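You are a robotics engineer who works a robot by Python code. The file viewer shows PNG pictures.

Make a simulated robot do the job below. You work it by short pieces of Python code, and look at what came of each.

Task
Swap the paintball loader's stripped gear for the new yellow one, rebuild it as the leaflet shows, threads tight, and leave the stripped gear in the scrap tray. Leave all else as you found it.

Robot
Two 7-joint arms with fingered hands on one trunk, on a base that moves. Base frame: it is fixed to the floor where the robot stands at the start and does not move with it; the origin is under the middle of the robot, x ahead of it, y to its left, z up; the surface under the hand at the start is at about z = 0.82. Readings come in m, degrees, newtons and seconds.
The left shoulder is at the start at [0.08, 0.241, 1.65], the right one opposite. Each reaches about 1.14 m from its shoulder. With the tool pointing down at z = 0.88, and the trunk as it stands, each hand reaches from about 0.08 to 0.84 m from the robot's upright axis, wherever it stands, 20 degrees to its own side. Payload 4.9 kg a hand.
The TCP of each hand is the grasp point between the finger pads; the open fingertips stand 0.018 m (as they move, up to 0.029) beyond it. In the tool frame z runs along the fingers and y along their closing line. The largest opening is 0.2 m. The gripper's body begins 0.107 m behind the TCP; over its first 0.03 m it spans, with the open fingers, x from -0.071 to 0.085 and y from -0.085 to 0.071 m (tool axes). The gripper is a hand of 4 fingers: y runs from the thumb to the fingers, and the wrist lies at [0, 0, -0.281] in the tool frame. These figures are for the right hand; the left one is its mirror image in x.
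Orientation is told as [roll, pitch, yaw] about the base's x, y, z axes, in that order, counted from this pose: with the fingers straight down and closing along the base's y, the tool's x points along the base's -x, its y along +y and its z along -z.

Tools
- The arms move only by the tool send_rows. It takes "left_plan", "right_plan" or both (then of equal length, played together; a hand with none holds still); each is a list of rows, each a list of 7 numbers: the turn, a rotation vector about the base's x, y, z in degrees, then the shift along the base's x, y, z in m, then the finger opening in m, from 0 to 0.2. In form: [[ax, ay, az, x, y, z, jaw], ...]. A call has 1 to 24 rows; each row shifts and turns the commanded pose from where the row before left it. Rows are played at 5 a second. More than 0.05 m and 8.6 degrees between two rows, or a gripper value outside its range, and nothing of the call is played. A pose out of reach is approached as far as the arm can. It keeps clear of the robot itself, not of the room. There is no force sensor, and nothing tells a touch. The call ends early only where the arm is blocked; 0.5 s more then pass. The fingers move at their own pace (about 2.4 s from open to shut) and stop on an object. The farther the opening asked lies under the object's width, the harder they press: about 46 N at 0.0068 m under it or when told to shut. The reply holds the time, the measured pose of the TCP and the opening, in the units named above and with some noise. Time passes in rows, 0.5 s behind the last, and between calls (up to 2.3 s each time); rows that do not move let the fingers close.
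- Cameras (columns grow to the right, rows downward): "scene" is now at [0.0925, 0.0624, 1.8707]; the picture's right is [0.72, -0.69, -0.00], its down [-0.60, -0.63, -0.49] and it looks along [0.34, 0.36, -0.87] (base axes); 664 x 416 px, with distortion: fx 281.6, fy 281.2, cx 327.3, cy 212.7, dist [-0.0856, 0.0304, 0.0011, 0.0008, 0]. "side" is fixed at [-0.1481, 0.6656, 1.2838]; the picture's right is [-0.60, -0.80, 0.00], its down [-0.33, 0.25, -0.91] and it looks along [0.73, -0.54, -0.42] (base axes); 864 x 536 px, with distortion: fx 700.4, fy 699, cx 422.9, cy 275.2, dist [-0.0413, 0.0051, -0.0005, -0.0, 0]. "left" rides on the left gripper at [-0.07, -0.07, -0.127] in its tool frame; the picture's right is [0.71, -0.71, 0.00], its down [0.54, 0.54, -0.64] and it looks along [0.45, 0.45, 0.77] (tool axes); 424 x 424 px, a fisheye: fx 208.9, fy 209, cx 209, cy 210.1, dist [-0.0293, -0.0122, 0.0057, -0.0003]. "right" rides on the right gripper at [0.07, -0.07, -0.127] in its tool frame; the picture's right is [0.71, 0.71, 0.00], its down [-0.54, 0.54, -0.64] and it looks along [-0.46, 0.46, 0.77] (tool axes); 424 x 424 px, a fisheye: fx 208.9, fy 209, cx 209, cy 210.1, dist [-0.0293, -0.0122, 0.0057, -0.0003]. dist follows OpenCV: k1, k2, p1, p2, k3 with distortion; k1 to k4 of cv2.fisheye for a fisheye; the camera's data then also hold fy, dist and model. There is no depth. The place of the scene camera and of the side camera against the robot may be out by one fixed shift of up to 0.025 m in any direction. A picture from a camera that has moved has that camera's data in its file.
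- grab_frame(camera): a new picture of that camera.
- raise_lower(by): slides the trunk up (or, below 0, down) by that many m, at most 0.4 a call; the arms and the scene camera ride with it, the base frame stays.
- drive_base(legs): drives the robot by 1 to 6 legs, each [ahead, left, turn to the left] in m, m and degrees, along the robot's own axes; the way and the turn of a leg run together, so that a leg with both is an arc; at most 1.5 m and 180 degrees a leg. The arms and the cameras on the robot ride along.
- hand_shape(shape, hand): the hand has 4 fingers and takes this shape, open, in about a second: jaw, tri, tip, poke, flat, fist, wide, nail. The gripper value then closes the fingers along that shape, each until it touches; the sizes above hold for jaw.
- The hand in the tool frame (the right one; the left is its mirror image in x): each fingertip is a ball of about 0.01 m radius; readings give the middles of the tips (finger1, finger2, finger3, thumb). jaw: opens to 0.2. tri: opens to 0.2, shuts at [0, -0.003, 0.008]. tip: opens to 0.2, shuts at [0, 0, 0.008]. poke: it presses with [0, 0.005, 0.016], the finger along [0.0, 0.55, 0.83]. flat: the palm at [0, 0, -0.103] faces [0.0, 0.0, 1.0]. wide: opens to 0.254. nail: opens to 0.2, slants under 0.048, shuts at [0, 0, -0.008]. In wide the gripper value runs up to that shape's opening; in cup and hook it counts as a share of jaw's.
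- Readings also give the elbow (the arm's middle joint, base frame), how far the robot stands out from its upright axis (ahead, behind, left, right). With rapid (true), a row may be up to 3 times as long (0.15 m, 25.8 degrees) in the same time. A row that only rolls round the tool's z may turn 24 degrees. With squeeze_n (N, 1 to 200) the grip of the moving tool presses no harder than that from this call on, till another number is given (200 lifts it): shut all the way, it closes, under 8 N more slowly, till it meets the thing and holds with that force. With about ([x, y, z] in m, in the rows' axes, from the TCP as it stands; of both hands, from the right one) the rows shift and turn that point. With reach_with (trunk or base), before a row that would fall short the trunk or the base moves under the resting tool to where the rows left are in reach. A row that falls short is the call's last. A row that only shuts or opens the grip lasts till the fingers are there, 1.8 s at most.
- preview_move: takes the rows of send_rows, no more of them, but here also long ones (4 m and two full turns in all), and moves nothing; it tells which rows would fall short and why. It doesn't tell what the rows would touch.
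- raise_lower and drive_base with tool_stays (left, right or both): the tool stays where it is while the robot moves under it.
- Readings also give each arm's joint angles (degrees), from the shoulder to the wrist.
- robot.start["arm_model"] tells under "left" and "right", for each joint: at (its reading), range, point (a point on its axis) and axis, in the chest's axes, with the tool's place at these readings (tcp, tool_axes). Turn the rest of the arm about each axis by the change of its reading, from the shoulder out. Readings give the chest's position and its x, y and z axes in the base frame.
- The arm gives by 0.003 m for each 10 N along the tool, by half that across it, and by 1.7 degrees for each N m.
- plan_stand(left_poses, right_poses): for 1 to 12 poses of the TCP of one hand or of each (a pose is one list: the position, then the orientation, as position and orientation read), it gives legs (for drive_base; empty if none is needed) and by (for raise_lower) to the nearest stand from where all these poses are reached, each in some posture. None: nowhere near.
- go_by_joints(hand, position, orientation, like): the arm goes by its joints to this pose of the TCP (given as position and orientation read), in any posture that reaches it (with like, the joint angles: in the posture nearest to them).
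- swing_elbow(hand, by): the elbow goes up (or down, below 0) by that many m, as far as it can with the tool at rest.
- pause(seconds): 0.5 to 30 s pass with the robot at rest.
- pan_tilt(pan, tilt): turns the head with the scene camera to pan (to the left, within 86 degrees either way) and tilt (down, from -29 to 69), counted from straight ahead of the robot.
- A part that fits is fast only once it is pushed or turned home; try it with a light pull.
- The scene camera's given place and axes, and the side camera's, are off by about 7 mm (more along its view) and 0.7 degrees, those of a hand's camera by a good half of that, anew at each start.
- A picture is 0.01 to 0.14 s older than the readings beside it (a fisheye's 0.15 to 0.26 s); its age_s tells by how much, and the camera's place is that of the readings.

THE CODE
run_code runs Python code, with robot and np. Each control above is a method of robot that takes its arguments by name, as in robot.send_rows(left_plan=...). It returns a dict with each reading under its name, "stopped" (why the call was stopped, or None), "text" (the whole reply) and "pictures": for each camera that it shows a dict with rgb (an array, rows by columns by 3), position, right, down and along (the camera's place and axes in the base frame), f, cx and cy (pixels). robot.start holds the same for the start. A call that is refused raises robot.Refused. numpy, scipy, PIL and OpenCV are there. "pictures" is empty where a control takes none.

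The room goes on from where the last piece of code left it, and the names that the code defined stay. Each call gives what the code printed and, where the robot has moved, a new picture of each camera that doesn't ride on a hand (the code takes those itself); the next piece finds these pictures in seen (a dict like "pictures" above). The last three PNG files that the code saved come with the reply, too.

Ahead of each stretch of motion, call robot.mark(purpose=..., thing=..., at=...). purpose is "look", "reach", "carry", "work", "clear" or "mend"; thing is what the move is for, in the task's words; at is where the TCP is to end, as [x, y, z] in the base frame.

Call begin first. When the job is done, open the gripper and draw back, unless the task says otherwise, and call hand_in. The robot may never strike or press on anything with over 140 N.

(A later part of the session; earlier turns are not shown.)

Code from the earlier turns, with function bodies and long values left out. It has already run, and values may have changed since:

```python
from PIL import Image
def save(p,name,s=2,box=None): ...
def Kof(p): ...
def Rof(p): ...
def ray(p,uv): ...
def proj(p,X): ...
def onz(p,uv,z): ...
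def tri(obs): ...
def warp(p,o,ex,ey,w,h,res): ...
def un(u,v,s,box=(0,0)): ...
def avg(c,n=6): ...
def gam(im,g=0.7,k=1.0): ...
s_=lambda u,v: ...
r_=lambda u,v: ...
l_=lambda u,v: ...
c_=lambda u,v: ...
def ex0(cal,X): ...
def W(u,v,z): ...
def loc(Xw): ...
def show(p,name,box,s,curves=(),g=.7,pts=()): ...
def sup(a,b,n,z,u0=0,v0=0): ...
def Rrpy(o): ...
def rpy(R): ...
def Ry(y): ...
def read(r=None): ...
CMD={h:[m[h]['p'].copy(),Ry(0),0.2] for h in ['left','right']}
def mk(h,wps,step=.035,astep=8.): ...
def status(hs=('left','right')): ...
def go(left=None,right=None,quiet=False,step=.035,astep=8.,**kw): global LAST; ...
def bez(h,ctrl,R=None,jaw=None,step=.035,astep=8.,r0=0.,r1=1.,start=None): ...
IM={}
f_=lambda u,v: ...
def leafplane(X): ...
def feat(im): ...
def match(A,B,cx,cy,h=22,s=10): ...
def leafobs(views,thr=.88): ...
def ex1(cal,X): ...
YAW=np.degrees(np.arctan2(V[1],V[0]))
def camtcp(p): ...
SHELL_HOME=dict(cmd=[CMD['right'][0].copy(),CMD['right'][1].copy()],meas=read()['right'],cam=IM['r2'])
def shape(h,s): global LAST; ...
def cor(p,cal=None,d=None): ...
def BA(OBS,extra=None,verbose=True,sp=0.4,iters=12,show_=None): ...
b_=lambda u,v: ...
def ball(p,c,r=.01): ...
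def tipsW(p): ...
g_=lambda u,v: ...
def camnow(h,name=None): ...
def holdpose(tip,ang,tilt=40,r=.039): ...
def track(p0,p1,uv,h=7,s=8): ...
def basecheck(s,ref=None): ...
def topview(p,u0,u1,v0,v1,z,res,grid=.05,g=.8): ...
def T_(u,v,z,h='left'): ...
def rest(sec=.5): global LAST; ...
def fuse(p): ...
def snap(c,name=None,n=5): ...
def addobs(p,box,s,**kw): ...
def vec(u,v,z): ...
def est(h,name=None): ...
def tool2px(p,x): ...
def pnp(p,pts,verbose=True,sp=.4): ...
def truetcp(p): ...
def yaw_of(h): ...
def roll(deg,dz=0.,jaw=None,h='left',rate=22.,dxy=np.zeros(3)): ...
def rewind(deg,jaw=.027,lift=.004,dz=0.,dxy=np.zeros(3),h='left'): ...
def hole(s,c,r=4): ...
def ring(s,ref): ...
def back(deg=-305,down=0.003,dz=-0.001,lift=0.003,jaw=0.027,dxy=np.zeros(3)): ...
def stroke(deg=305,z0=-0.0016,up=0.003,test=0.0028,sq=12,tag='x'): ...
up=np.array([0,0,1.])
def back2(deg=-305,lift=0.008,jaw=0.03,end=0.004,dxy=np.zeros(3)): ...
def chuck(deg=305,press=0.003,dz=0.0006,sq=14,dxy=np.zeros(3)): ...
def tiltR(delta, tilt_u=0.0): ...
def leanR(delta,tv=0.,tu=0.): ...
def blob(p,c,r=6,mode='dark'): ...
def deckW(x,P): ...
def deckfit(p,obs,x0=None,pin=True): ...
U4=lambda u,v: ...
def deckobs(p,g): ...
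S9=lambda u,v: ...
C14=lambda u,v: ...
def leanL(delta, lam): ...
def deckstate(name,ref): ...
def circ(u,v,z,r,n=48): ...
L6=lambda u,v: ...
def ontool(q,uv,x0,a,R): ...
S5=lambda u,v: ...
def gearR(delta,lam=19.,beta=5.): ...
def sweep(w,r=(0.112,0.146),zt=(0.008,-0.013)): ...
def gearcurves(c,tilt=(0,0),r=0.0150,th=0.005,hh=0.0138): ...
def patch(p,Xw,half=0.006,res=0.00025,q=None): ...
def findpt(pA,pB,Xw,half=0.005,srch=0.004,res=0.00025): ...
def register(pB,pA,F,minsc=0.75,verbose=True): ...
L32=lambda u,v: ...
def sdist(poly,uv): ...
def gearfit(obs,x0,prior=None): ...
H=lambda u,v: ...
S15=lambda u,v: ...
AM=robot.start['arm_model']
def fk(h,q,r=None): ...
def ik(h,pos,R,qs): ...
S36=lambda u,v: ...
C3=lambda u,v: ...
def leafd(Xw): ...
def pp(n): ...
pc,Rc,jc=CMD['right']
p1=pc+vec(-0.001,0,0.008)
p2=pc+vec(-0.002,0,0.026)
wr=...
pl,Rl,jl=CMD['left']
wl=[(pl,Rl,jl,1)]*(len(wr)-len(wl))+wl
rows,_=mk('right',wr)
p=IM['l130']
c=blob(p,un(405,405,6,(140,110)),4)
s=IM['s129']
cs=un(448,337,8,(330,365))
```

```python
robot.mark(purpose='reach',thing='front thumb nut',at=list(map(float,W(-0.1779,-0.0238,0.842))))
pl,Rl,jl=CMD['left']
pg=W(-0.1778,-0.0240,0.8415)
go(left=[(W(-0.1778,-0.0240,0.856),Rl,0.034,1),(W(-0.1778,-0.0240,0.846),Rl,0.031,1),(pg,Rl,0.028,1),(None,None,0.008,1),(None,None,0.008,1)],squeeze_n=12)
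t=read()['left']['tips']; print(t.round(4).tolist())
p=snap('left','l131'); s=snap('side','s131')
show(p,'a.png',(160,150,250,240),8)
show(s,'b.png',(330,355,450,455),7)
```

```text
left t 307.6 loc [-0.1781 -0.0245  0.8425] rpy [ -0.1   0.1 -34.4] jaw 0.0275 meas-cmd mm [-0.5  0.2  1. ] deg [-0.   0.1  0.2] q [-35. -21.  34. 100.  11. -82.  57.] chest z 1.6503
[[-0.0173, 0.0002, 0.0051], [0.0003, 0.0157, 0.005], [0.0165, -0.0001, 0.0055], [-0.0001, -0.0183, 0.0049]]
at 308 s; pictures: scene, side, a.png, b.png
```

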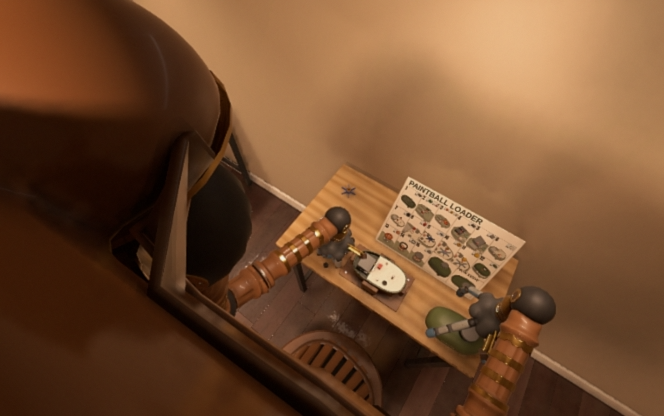

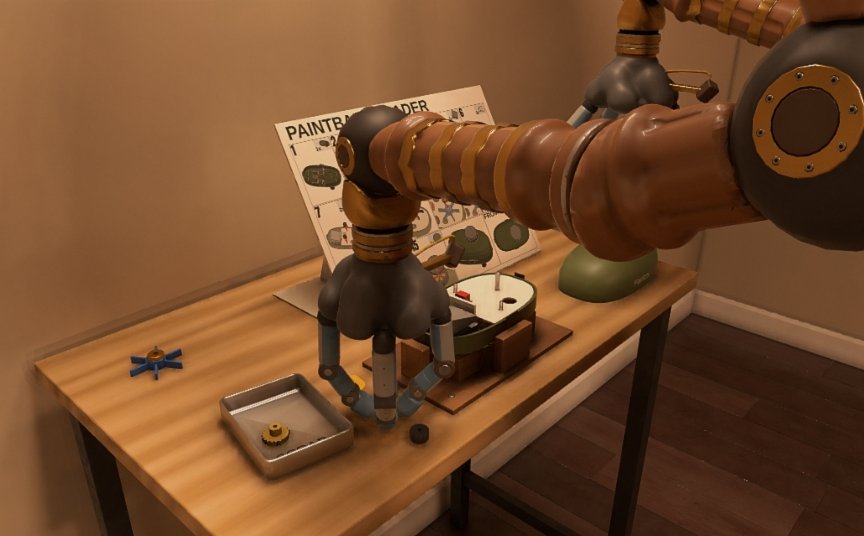

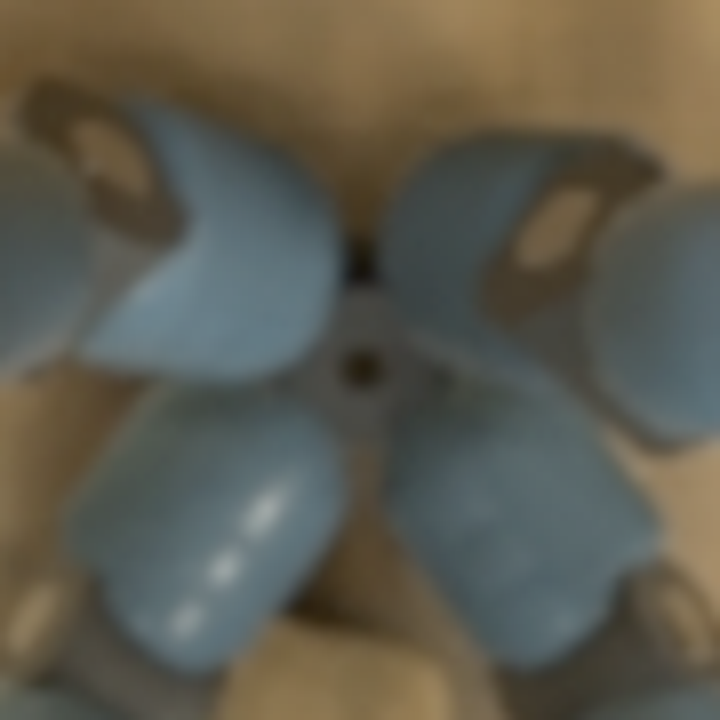

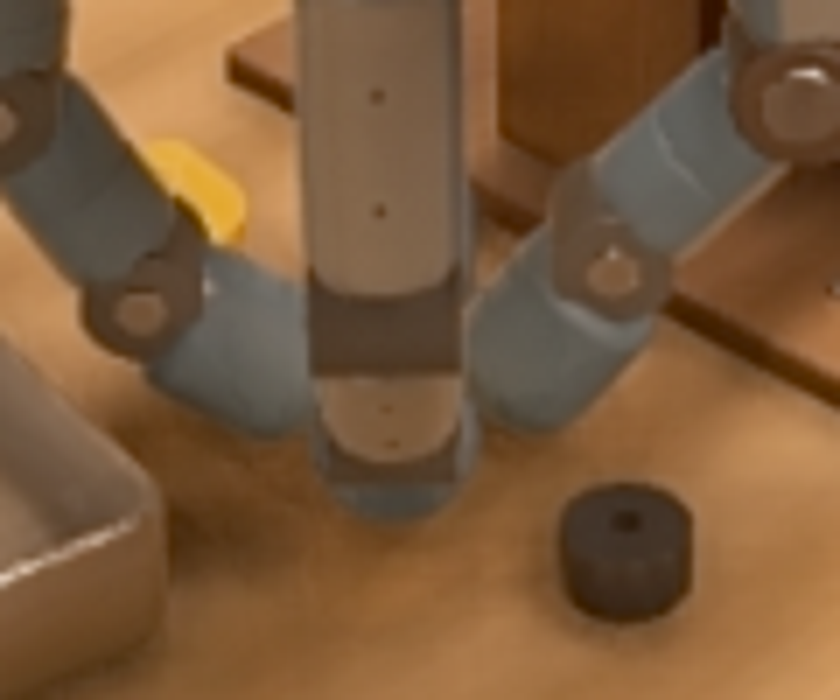

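```python
robot.mark(purpose='carry',thing='front thumb nut',at=list(map(float,W(0.0094,-0.0353,0.912))))
pl,Rl,jl=CMD['left']
p1=pl+up*0.006; p2=pl+up*0.02
w=[(p1,Rl,jl,1),(p2,Rl,jl,1)]+bez('left',[W(-0.178,-0.026,0.975),W(-0.06,-0.034,0.975),W(0.007,-0.0346,0.975),W(0.007,-0.0346,0.9315)],Ry(YAW+28),step=0.03,r0=0.08,r1=0.9,start=(p2,Rl,jl))
print([loc(a[0]).round(3).tolist() for a in w])
go(left=w,squeeze_n=12)
print(read()['left']['tips'].round(4).tolist())
p=snap('left','l132',n=8); s=snap('side','s132')
a=show(p,None,(130,70,290,230),4.5); b=show(IM['l72'],None,(130,70,290,230),4.5)
Image.fromarray(np.hstack([a,b])).save('a.png')
show(s,'b.png',(440,250,560,340),7)
```

```text
[[-0.178, -0.024, 0.848], [-0.178, -0.024, 0.862], [-0.177, -0.024, 0.873], [-0.175, -0.025, 0.887], [-0.17, -0.025, 0.904], [-0.16, -0.026, 0.921], [-0.146, -0.027, 0.937], [-0.127, -0.029, 0.95], [-0.106, -0.03, 0.959], [-0.083, -0.031, 0.964], [-0.06, -0.032, 0.966], [-0.039, -0.033, 0.966], [-0.019, -0.034, 0.962], [-0.004, -0.034, 0.954], [0.005, -0.035, 0.943], [0.007, -0.035, 0.932]]
left t 312.0 loc [ 0.0062 -0.0348  0.9307] rpy [-0.3  0.  38.3] jaw 0.0263 meas-cmd mm [-0.3  0.7 -0.8] deg [-0.2 -0.2 -0.1] q [-24. -14.   6. 110.   2. -96. 146.] chest z 1.6492
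[[-0.0173, 0.0002, 0.0051], [0.0003, 0.0157, 0.005], [0.0155, -0.0002, 0.0056], [-0.0001, -0.0183, 0.0049]]
at 312 s; pictures: scene, side, a.png, b.png
```

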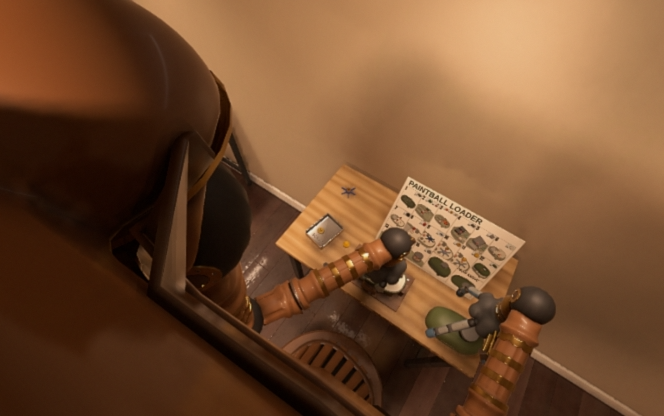

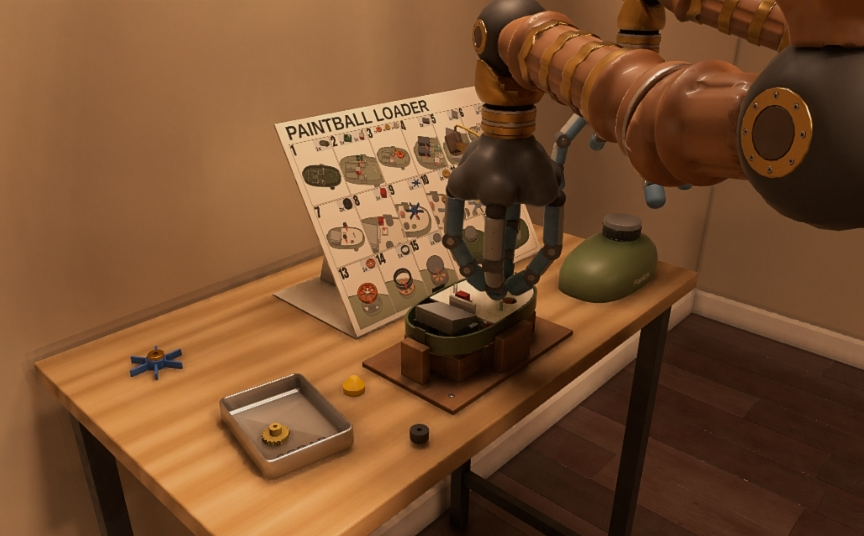

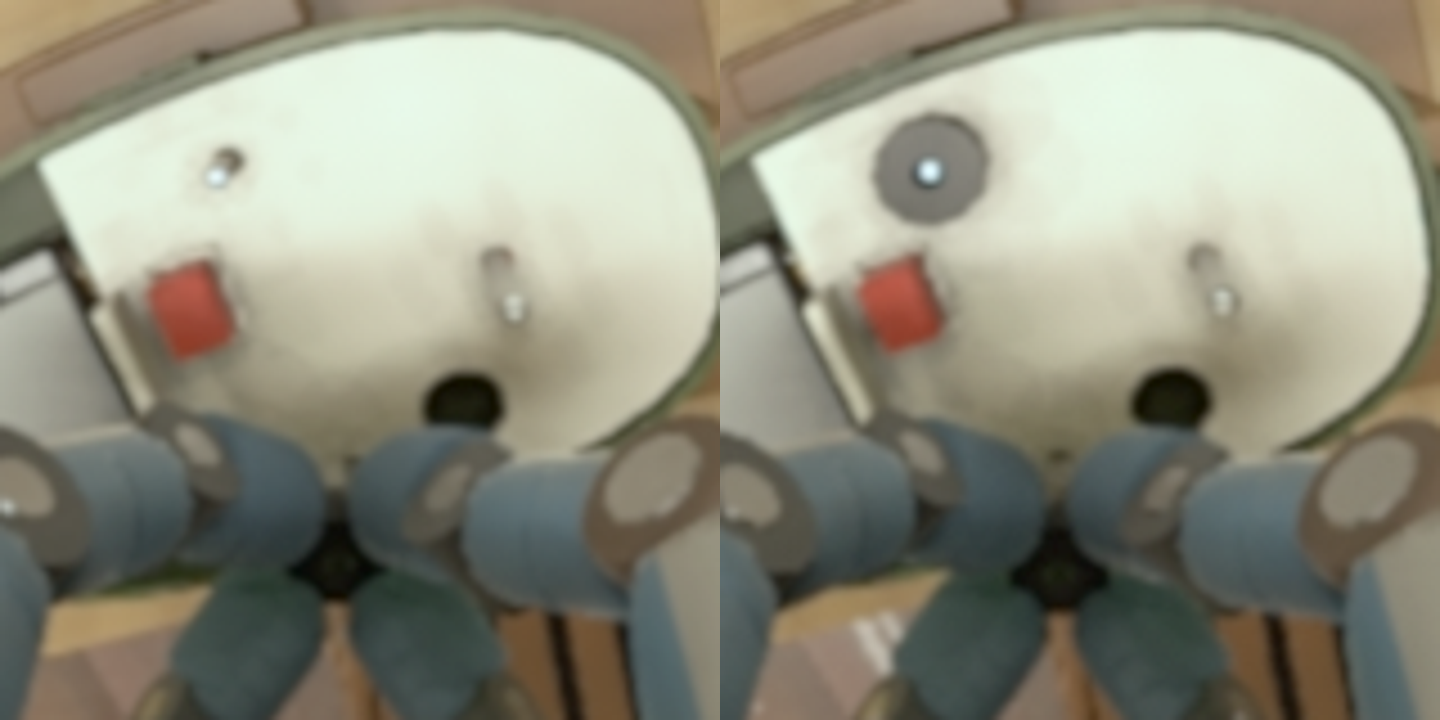

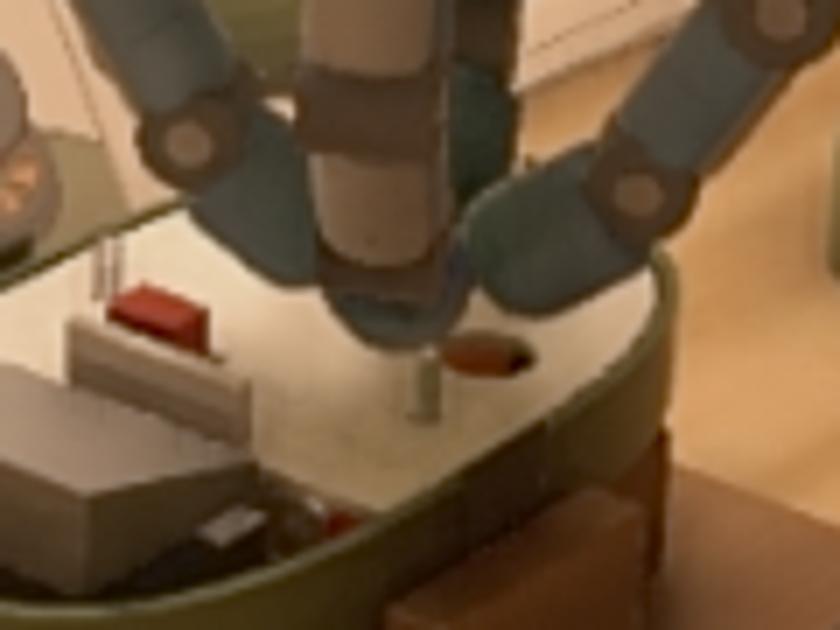

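```python
def bright(p,c,r=3):
    im=p['rgb'].astype(np.float32)[...,2]; c=np.array(c,float)
    for i in range(4):
        x0,y0=int(round(c[0])),int(round(c[1])); w=im[y0-r:y0+r+1,x0-r:x0+r+1]; yy,xx=np.mgrid[y0-r:y0+r+1,x0-r:x0+r+1]
        m=np.hypot(xx-c[0],yy-c[1])<=r; ww=np.clip(w-(0.5*w[m].max()+0.5*np.median(w[m])),0,None)*m; c=np.array([(ww*xx).sum(),(ww*yy).sum()])/ww.sum()
    return c
def intool(p,uv,zt=None):
    a,R=camtcp(p); qq=dict(p); qq['d']=np.zeros(6); d=R.T@ray(cor(qq),uv); o=R.T@(cor(qq)['position']-a)
    tt=-(o[:2]@d[:2])/(d[:2]@d[:2]) if zt is None else (zt-o[2])/d[2]
    return o+d*tt
SHT=W(0.0495,0.001,0.912); SBT=W(0.008,0.0365,0.8995); SFT=W(0.0094,-0.0353,0.8995)
for n in ['l63','l64','l65','l72','l132']:
    q=dict(IM[n]); q.pop('d',None); cq=cor(q)
    sb=bright(q,proj(cq,SBT)); sh=bright(q,proj(cq,SHT)); red=blob(q,proj(cq,W(-0.007,0.012,0.899)),17,'red')
    A=loc(onz(cq,sb,0.8995)); B=loc(onz(cq,sh,0.912)); C=loc(onz(cq,red,0.899)); tc=loc(camtcp(q)[0])
    print(n,'SB',A[:2],'SH',B[:2],'RED',C[:2],'tcp',tc,'| rel to tcp mm',((A-tc)[:2]*1e3).round(1),((B-tc)[:2]*1e3).round(1),((C-tc)[:2]*1e3).round(1), q['rd']['tips'][:,:2].mean(0).round(4)*2e3)
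p=IM['l132']
im=show(p,None,(185,160,225,215),14,g=0.45); im2=show(IM['l72'],None,(185,160,225,215),14,g=0.45)
Image.fromarray(np.hstack([im,im2])).save('a.png')
```

```text
l63 SB [0.0039 0.0354] SH [0.0493 0.0032] RED [-0.0092  0.011 ] tcp [ 0.0098 -0.0373  0.9106] | rel to tcp mm [-5.8 72.7] [39.5 40.5] [-19.   48.3] [-0.4 -0.6]
l64 SB [0.0065 0.0362] SH [0.0501 0.0023] RED [-0.0086  0.0122] tcp [ 0.0084 -0.0364  0.9116] | rel to tcp mm [-1.9 72.7] [41.7 38.8] [-17.   48.6] [-0.4 -0.6]
l65 SB [0.0074 0.036 ] SH [0.0506 0.0012] RED [-0.0077  0.0117] tcp [ 0.009  -0.0368  0.9137] | rel to tcp mm [-1.6 72.8] [41.6 38. ] [-16.7  48.5] [-0.4 -0.6]
l72 SB [0.0073 0.0354] SH [0.0506 0.0007] RED [-0.0076  0.0116] tcp [ 0.0088 -0.0371  0.9343] | rel to tcp mm [-1.6 72.5] [41.8 37.9] [-16.4  48.8] [ 0.8 -0.2]
l132 SB [0.0072 0.0364] SH [0.0504 0.0026] RED [-0.0066  0.0129] tcp [ 0.0072 -0.0355  0.9303] | rel to tcp mm [ 0.  71.9] [43.2 38.1] [-13.8  48.3] [-0.8 -1.4]
at 312 s; pictures: a.png
```

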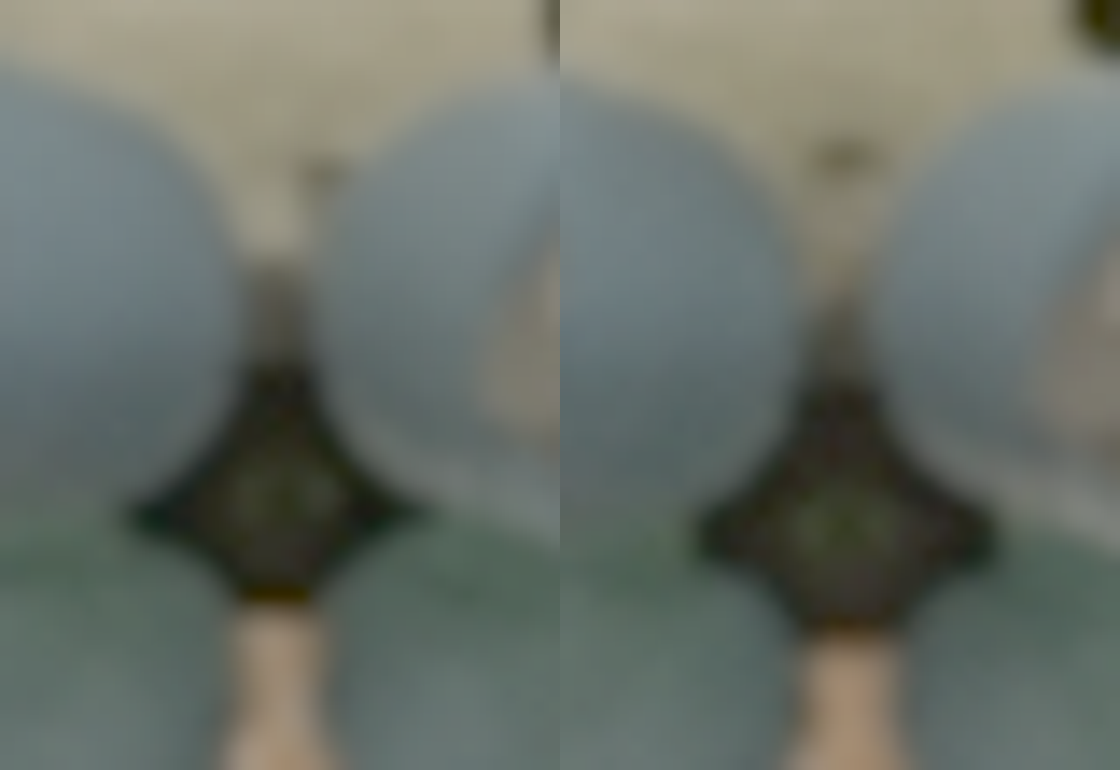

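```python
def studrel(q,verbose=True):
    q=dict(q); q.pop('d',None); cq=cor(q)
    sb=bright(q,proj(cq,SBT)); sh=bright(q,proj(cq,SHT)); red=blob(q,proj(cq,W(-0.007,0.012,0.899)),17,'red')
    tc=loc(camtcp(q)[0]); A=(loc(onz(cq,sb,0.8995))-tc)[:2]*1e3; B=(loc(onz(cq,sh,0.912))-tc)[:2]*1e3; C=(loc(onz(cq,red,0.899))-tc)[:2]*1e3
    A0=np.array([-1.6,72.7]); B0=np.array([41.7,38.0]); an=np.arctan2(*(B-A)[::-1])-np.arctan2(*(B0-A0)[::-1]); Rm=np.array([[np.cos(an),-np.sin(an)],[np.sin(an),np.cos(an)]])
    f=(A+B)/2-Rm@((A0+B0)/2)
    print('tcp',tc,'A',A.round(1),'B',B.round(1),'red',C.round(1),'rot %.1f'%np.degrees(an),'front stud rel',f.round(1)); return f
pl,Rl,jl=CMD['left']
go(left=[(pl+vec(0.0017,-0.0011,-0.003),Rl,jl,1),(pl+vec(0.0017,-0.0011,-0.0075),Rl,jl,1)],squeeze_n=12)
print(read()['left']['tips'].round(4).tolist())
p=snap('left','l133',n=8); s=snap('side','s133'); studrel(p)
im=show(p,None,(185,160,225,215),14,g=0.45); im2=show(IM['l65'],None,(185,160,225,215),14,g=0.45)
Image.fromarray(np.hstack([im,im2])).save('a.png')
show(s,'b.png',(460,265,540,330),10)
```

```text
left t 312.7 loc [ 0.0098 -0.0363  0.9249] rpy [-0.3  0.1 38.3] jaw 0.0263 meas-cmd mm [-0.4 -1.2  0.9] deg [-0.3 -0.1 -0.1] q [-24. -14.   6. 110.   2. -96. 146.] chest z 1.6492
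[[-0.0173, 0.0002, 0.0051], [0.0003, 0.0157, 0.005], [0.0155, -0.0002, 0.0056], [-0.0001, -0.0183, 0.0049]]
tcp [ 0.0093 -0.0371  0.9245] A [-1.2 72.9] B [44.  41.9] red [-15.1  49.7] rot 4.3 front stud rel [5.6 0.7]
at 313 s; pictures: scene, side, a.png, b.png
```

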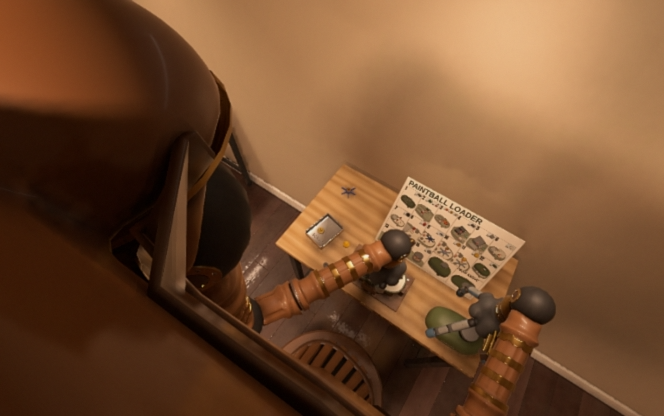

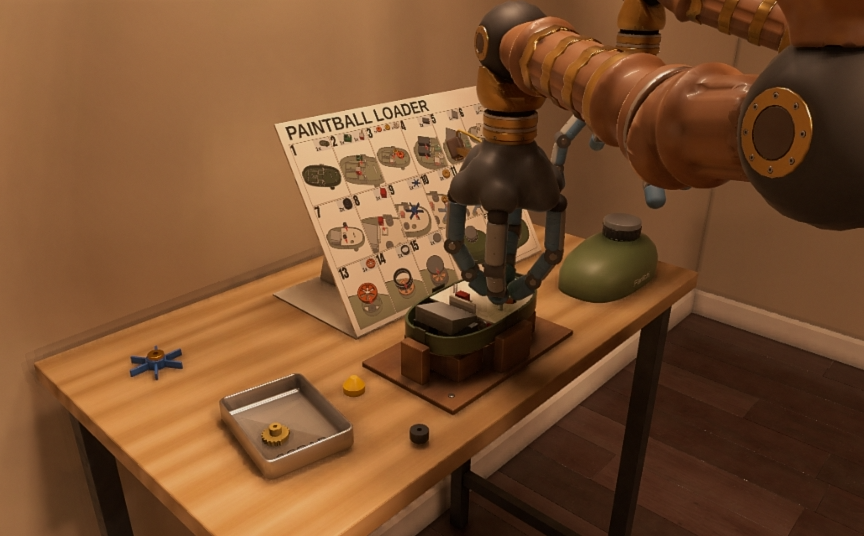

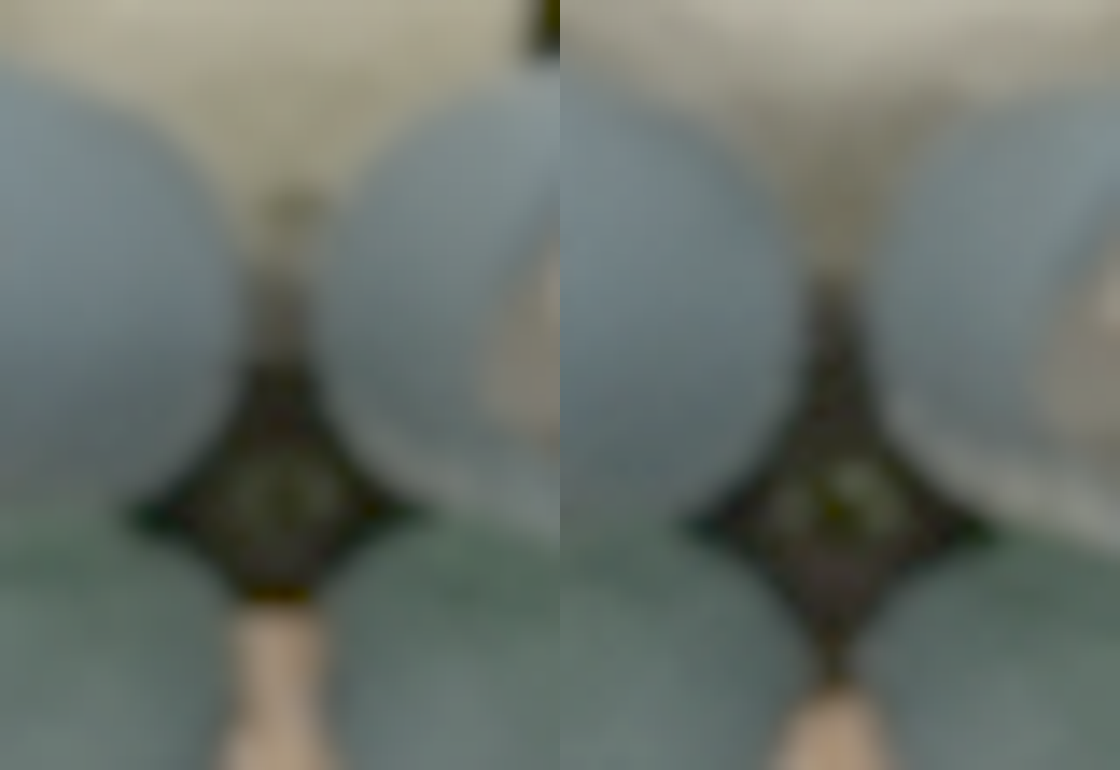

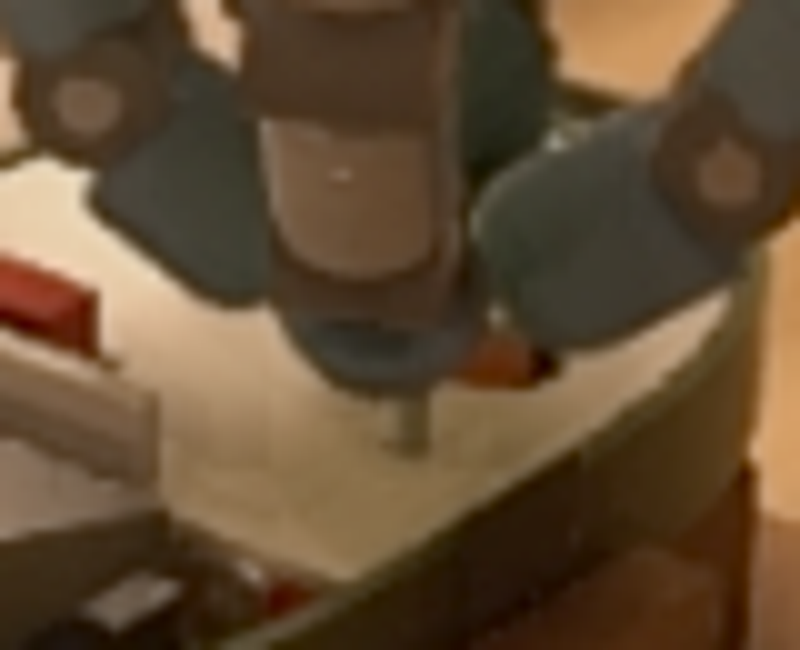

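```python
pl,Rl,jl=CMD['left']
go(left=[(pl+vec(0.0008,-0.0002,-0.001),Rl,jl,1),(pl+vec(0.0008,-0.0002,-0.003),Rl,jl,1),(pl+vec(0.0008,-0.0002,-0.0065),Rl,jl,1)],squeeze_n=12)
print(read()['left']['tips'].round(4).tolist())
p=snap('left','l134',n=8); s=snap('side','s134'); studrel(p); basecheck(s,IM['s133'])
im=show(p,None,(185,160,225,215),14,g=0.45); im2=show(IM['l133'],None,(185,160,225,215),14,g=0.45)
Image.fromarray(np.hstack([im,im2])).save('a.png')
show(s,'b.png',(460,265,540,330),10)
```

```text
left t 313.8 loc [ 0.0093 -0.0348  0.9211] rpy [-0.1  0.  38.3] jaw 0.0263 meas-cmd mm [1.  0.4 3.6] deg [-0.1 -0.1 -0.1] q [-24. -14.   6. 109.   2. -95. 146.] chest z 1.651
[[-0.0178, -0.0007, 0.0041], [-0.0008, 0.0159, 0.0035], [0.0155, -0.0002, 0.0056], [-0.0001, -0.0183, 0.0049]]
tcp [ 0.0099 -0.036   0.921 ] A [-3.2 72. ] B [40.1 38.5] red [-17.   48.6] rot 1.0 front stud rel [-0.6 -0.5]
base px shift: cover corner ([0.07999999821186066, 0.009999999776482582], 1.0) left cover corner ([0.019999999552965164, 0.019999999552965164], 1.0) tab ([0.05999999865889549, -0.009999999776482582], 0.99)
at 314 s; pictures: scene, side, a.png, b.png
```

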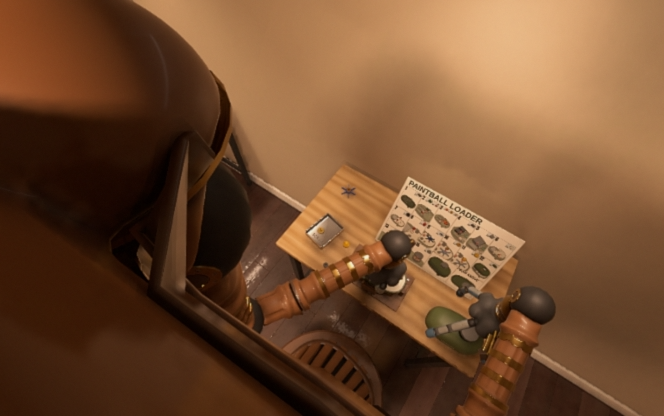

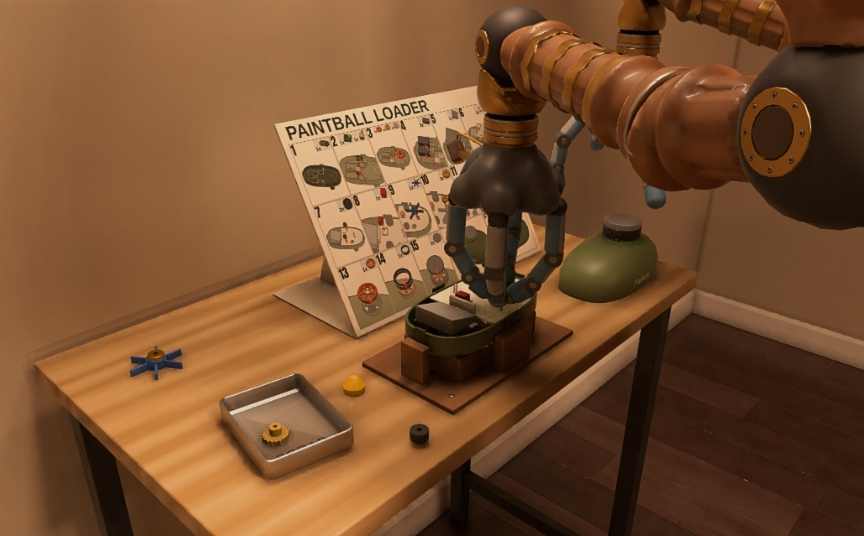

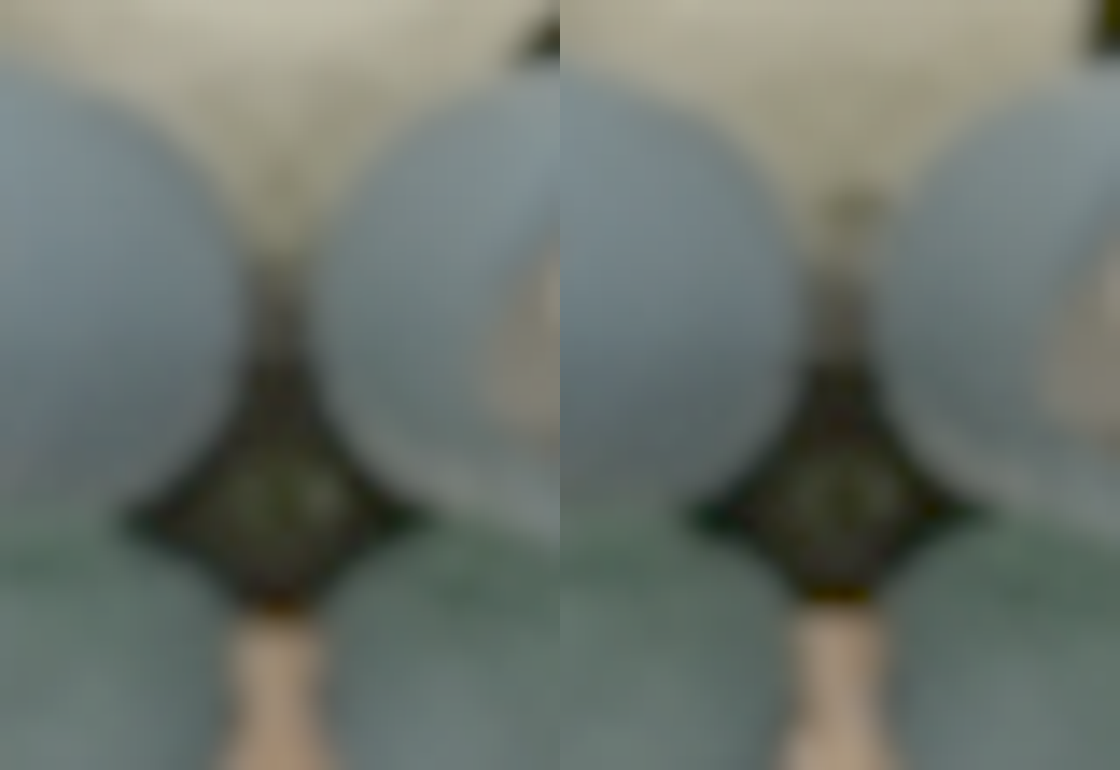

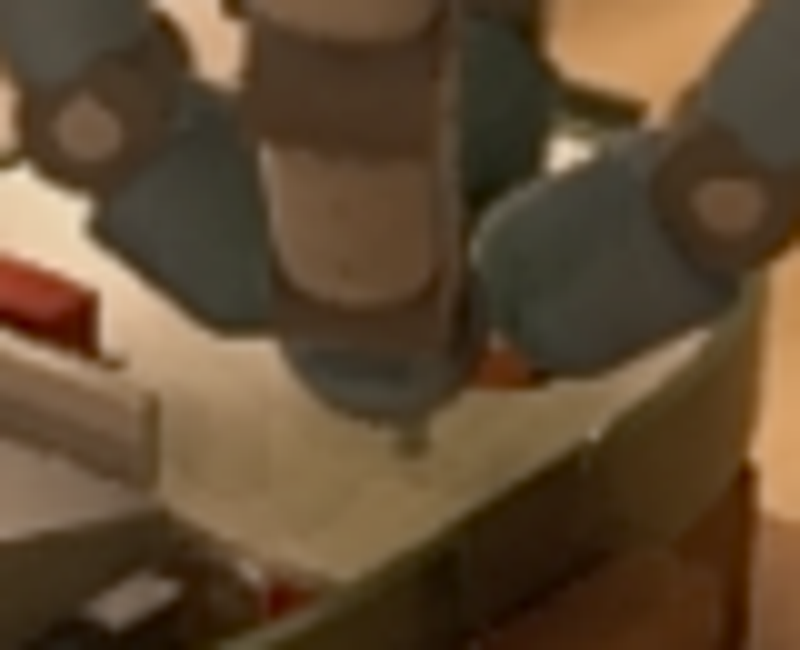

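```python
pl,Rl,jl=CMD['left']
go(left=[(pl+vec(-0.0005,-0.0005,0.0018),Rl,jl,1),(pl+vec(-0.0011,-0.0011,0.0018),Rl,jl,1),(pl+vec(-0.0015,-0.0016,0.0012),Rl,jl,1)],squeeze_n=12)
print(read()['left']['tips'].round(4).tolist())
p=snap('left','l135',n=8); s=snap('side','s135'); studrel(p); basecheck(s,IM['s133'])
im=show(p,None,(185,160,225,215),14,g=0.45); im2=show(IM['l134'],None,(185,160,225,215),14,g=0.45)
Image.fromarray(np.hstack([im,im2])).save('a.png')
show(s,'b.png',(460,265,540,330),10)
```

```text
left t 314.8 loc [ 0.0092 -0.0385  0.9186] rpy [ 0.   0.1 38.3] jaw 0.0260 meas-cmd mm [-0.8 -1.4 -0.1] deg [-0.1  0.1 -0.1] q [-24. -14.   6. 109.   2. -95. 146.] chest z 1.6495
[[-0.0178, -0.0007, 0.0041], [-0.0014, 0.0172, 0.0052], [0.0155, -0.0002, 0.0056], [-0.0001, -0.0183, 0.0049]]
tcp [ 0.0091 -0.039   0.9179] A [-0.7 74.5] B [42.2 41.2] red [-14.5  51.2] rot 1.0 front stud rel [1.6 2.2]
base px shift: cover corner ([0.03999999910593033, -0.009999999776482582], 1.0) left cover corner ([-0.019999999552965164, 0.0], 1.0) tab ([-0.03999999910593033, -0.009999999776482582], 0.99)
at 315 s; pictures: scene, side, a.png, b.png
```

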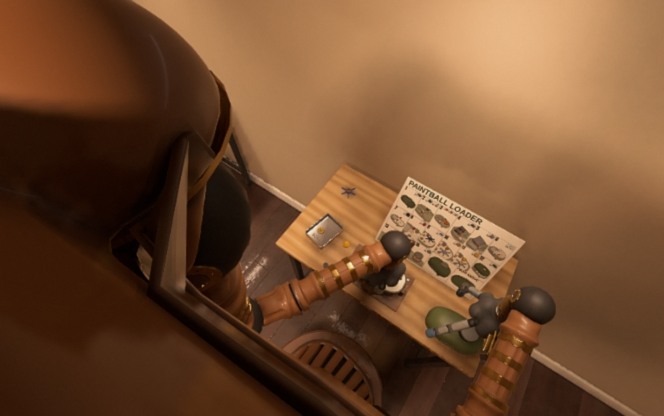

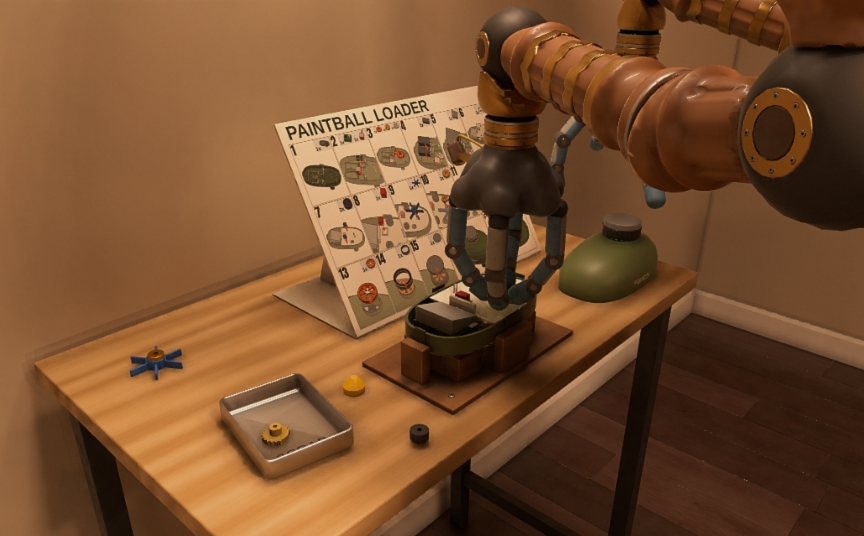

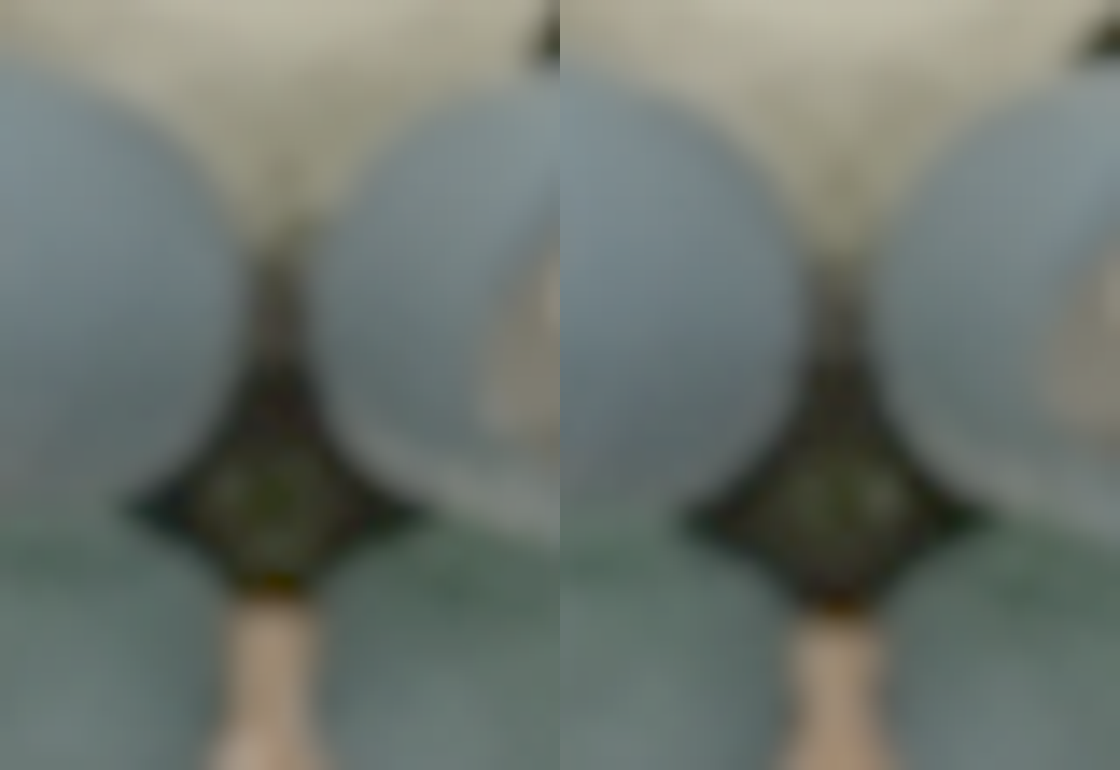

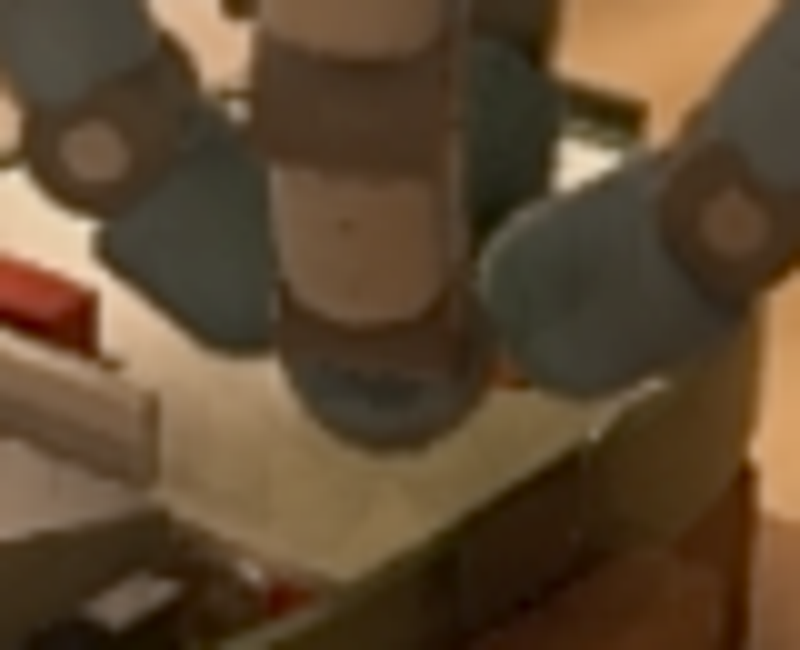

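```python
robot.mark(purpose='work',thing='front thumb nut',at=list(map(float,W(0.0094,-0.0353,0.911))))
pl,Rl,jl=CMD['left']; print(loc(pl))
pe=W(0.0080,-0.0360,0.9112)
go(left=[(pl+(pe-pl)*0.45,Rl,jl,1),(pl+(pe-pl)*0.85,Rl,jl,1),(pe,Rl,jl,1)],squeeze_n=12)
print(read()['left']['tips'].round(4).tolist())
p=snap('left','l136',n=8); s=snap('side','s136'); studrel(p); basecheck(s,IM['s133'])
im=show(p,None,(185,160,225,215),14,g=0.45); im2=show(IM['l135'],None,(185,160,225,215),14,g=0.45)
Image.fromarray(np.hstack([im,im2])).save('a.png')
m=read()['left']; 
if m['p'][2]<0.9155:
    go(left=roll(-305,dz=-0.0007,rate=23.5,dxy=vec(-0.0008,0.001,0)),squeeze_n=12)
    print(read()['left']['tips'].round(4).tolist())
    p=snap('left','l137',n=8); s=snap('side','s137'); basecheck(s,IM['s133'])
    show(p,'c.png',(140,110,280,250),6,g=0.55)
show(s,'b.png',(460,265,540,330),10)
```

```text
[ 0.008  -0.0375  0.9187]
left t 315.7 loc [ 0.0085 -0.0373  0.9131] rpy [ 0.   0.1 38.2] jaw 0.0255 meas-cmd mm [-1.2 -0.7  1.9] deg [-0.1  0.1 -0.2] q [-24. -14.   6. 108.   2. -94. 146.] chest z 1.6506
[[-0.017, 0.0001, 0.0061], [0.0, 0.016, 0.0051], [0.0155, -0.0002, 0.0056], [-0.0001, -0.0183, 0.0049]]
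tcp [ 0.008  -0.0376  0.9122] A [-1.  73.7] B [41.9 40. ] red [-15.6  50.4] rot 0.6 front stud rel [0.9 1.3]
base px shift: cover corner ([-0.7799999713897705, 0.28999999165534973], 1.0) left cover corner ([-0.49000000953674316, 0.1599999964237213], 0.99) tab ([-0.6100000143051147, 0.3100000023841858], 0.97)
left t 318.8 loc [ 0.0086 -0.0359  0.9121] rpy [ 0.3  0.  93.5] jaw 0.0266 meas-cmd mm [-0.6 -1.5  1.6] deg [-0.   0.3  0.1] q [ -88.  -26.   48.  108.   19.  -90. -134.] chest z 1.6496
[[-0.0171, 0.0003, 0.0047], [0.0002, 0.0171, 0.0054], [0.0176, 0.0003, 0.0045], [0.0005, -0.0169, 0.005]]
base px shift: cover corner ([-1.1699999570846558, 0.07999999821186066], 0.98) left cover corner ([-1.0, -0.029999999329447746], 0.99) tab ([-1.090000033378601, 0.12999999523162842], 0.92)
at 319 s; pictures: scene, side, a.png, c.png, b.png
```

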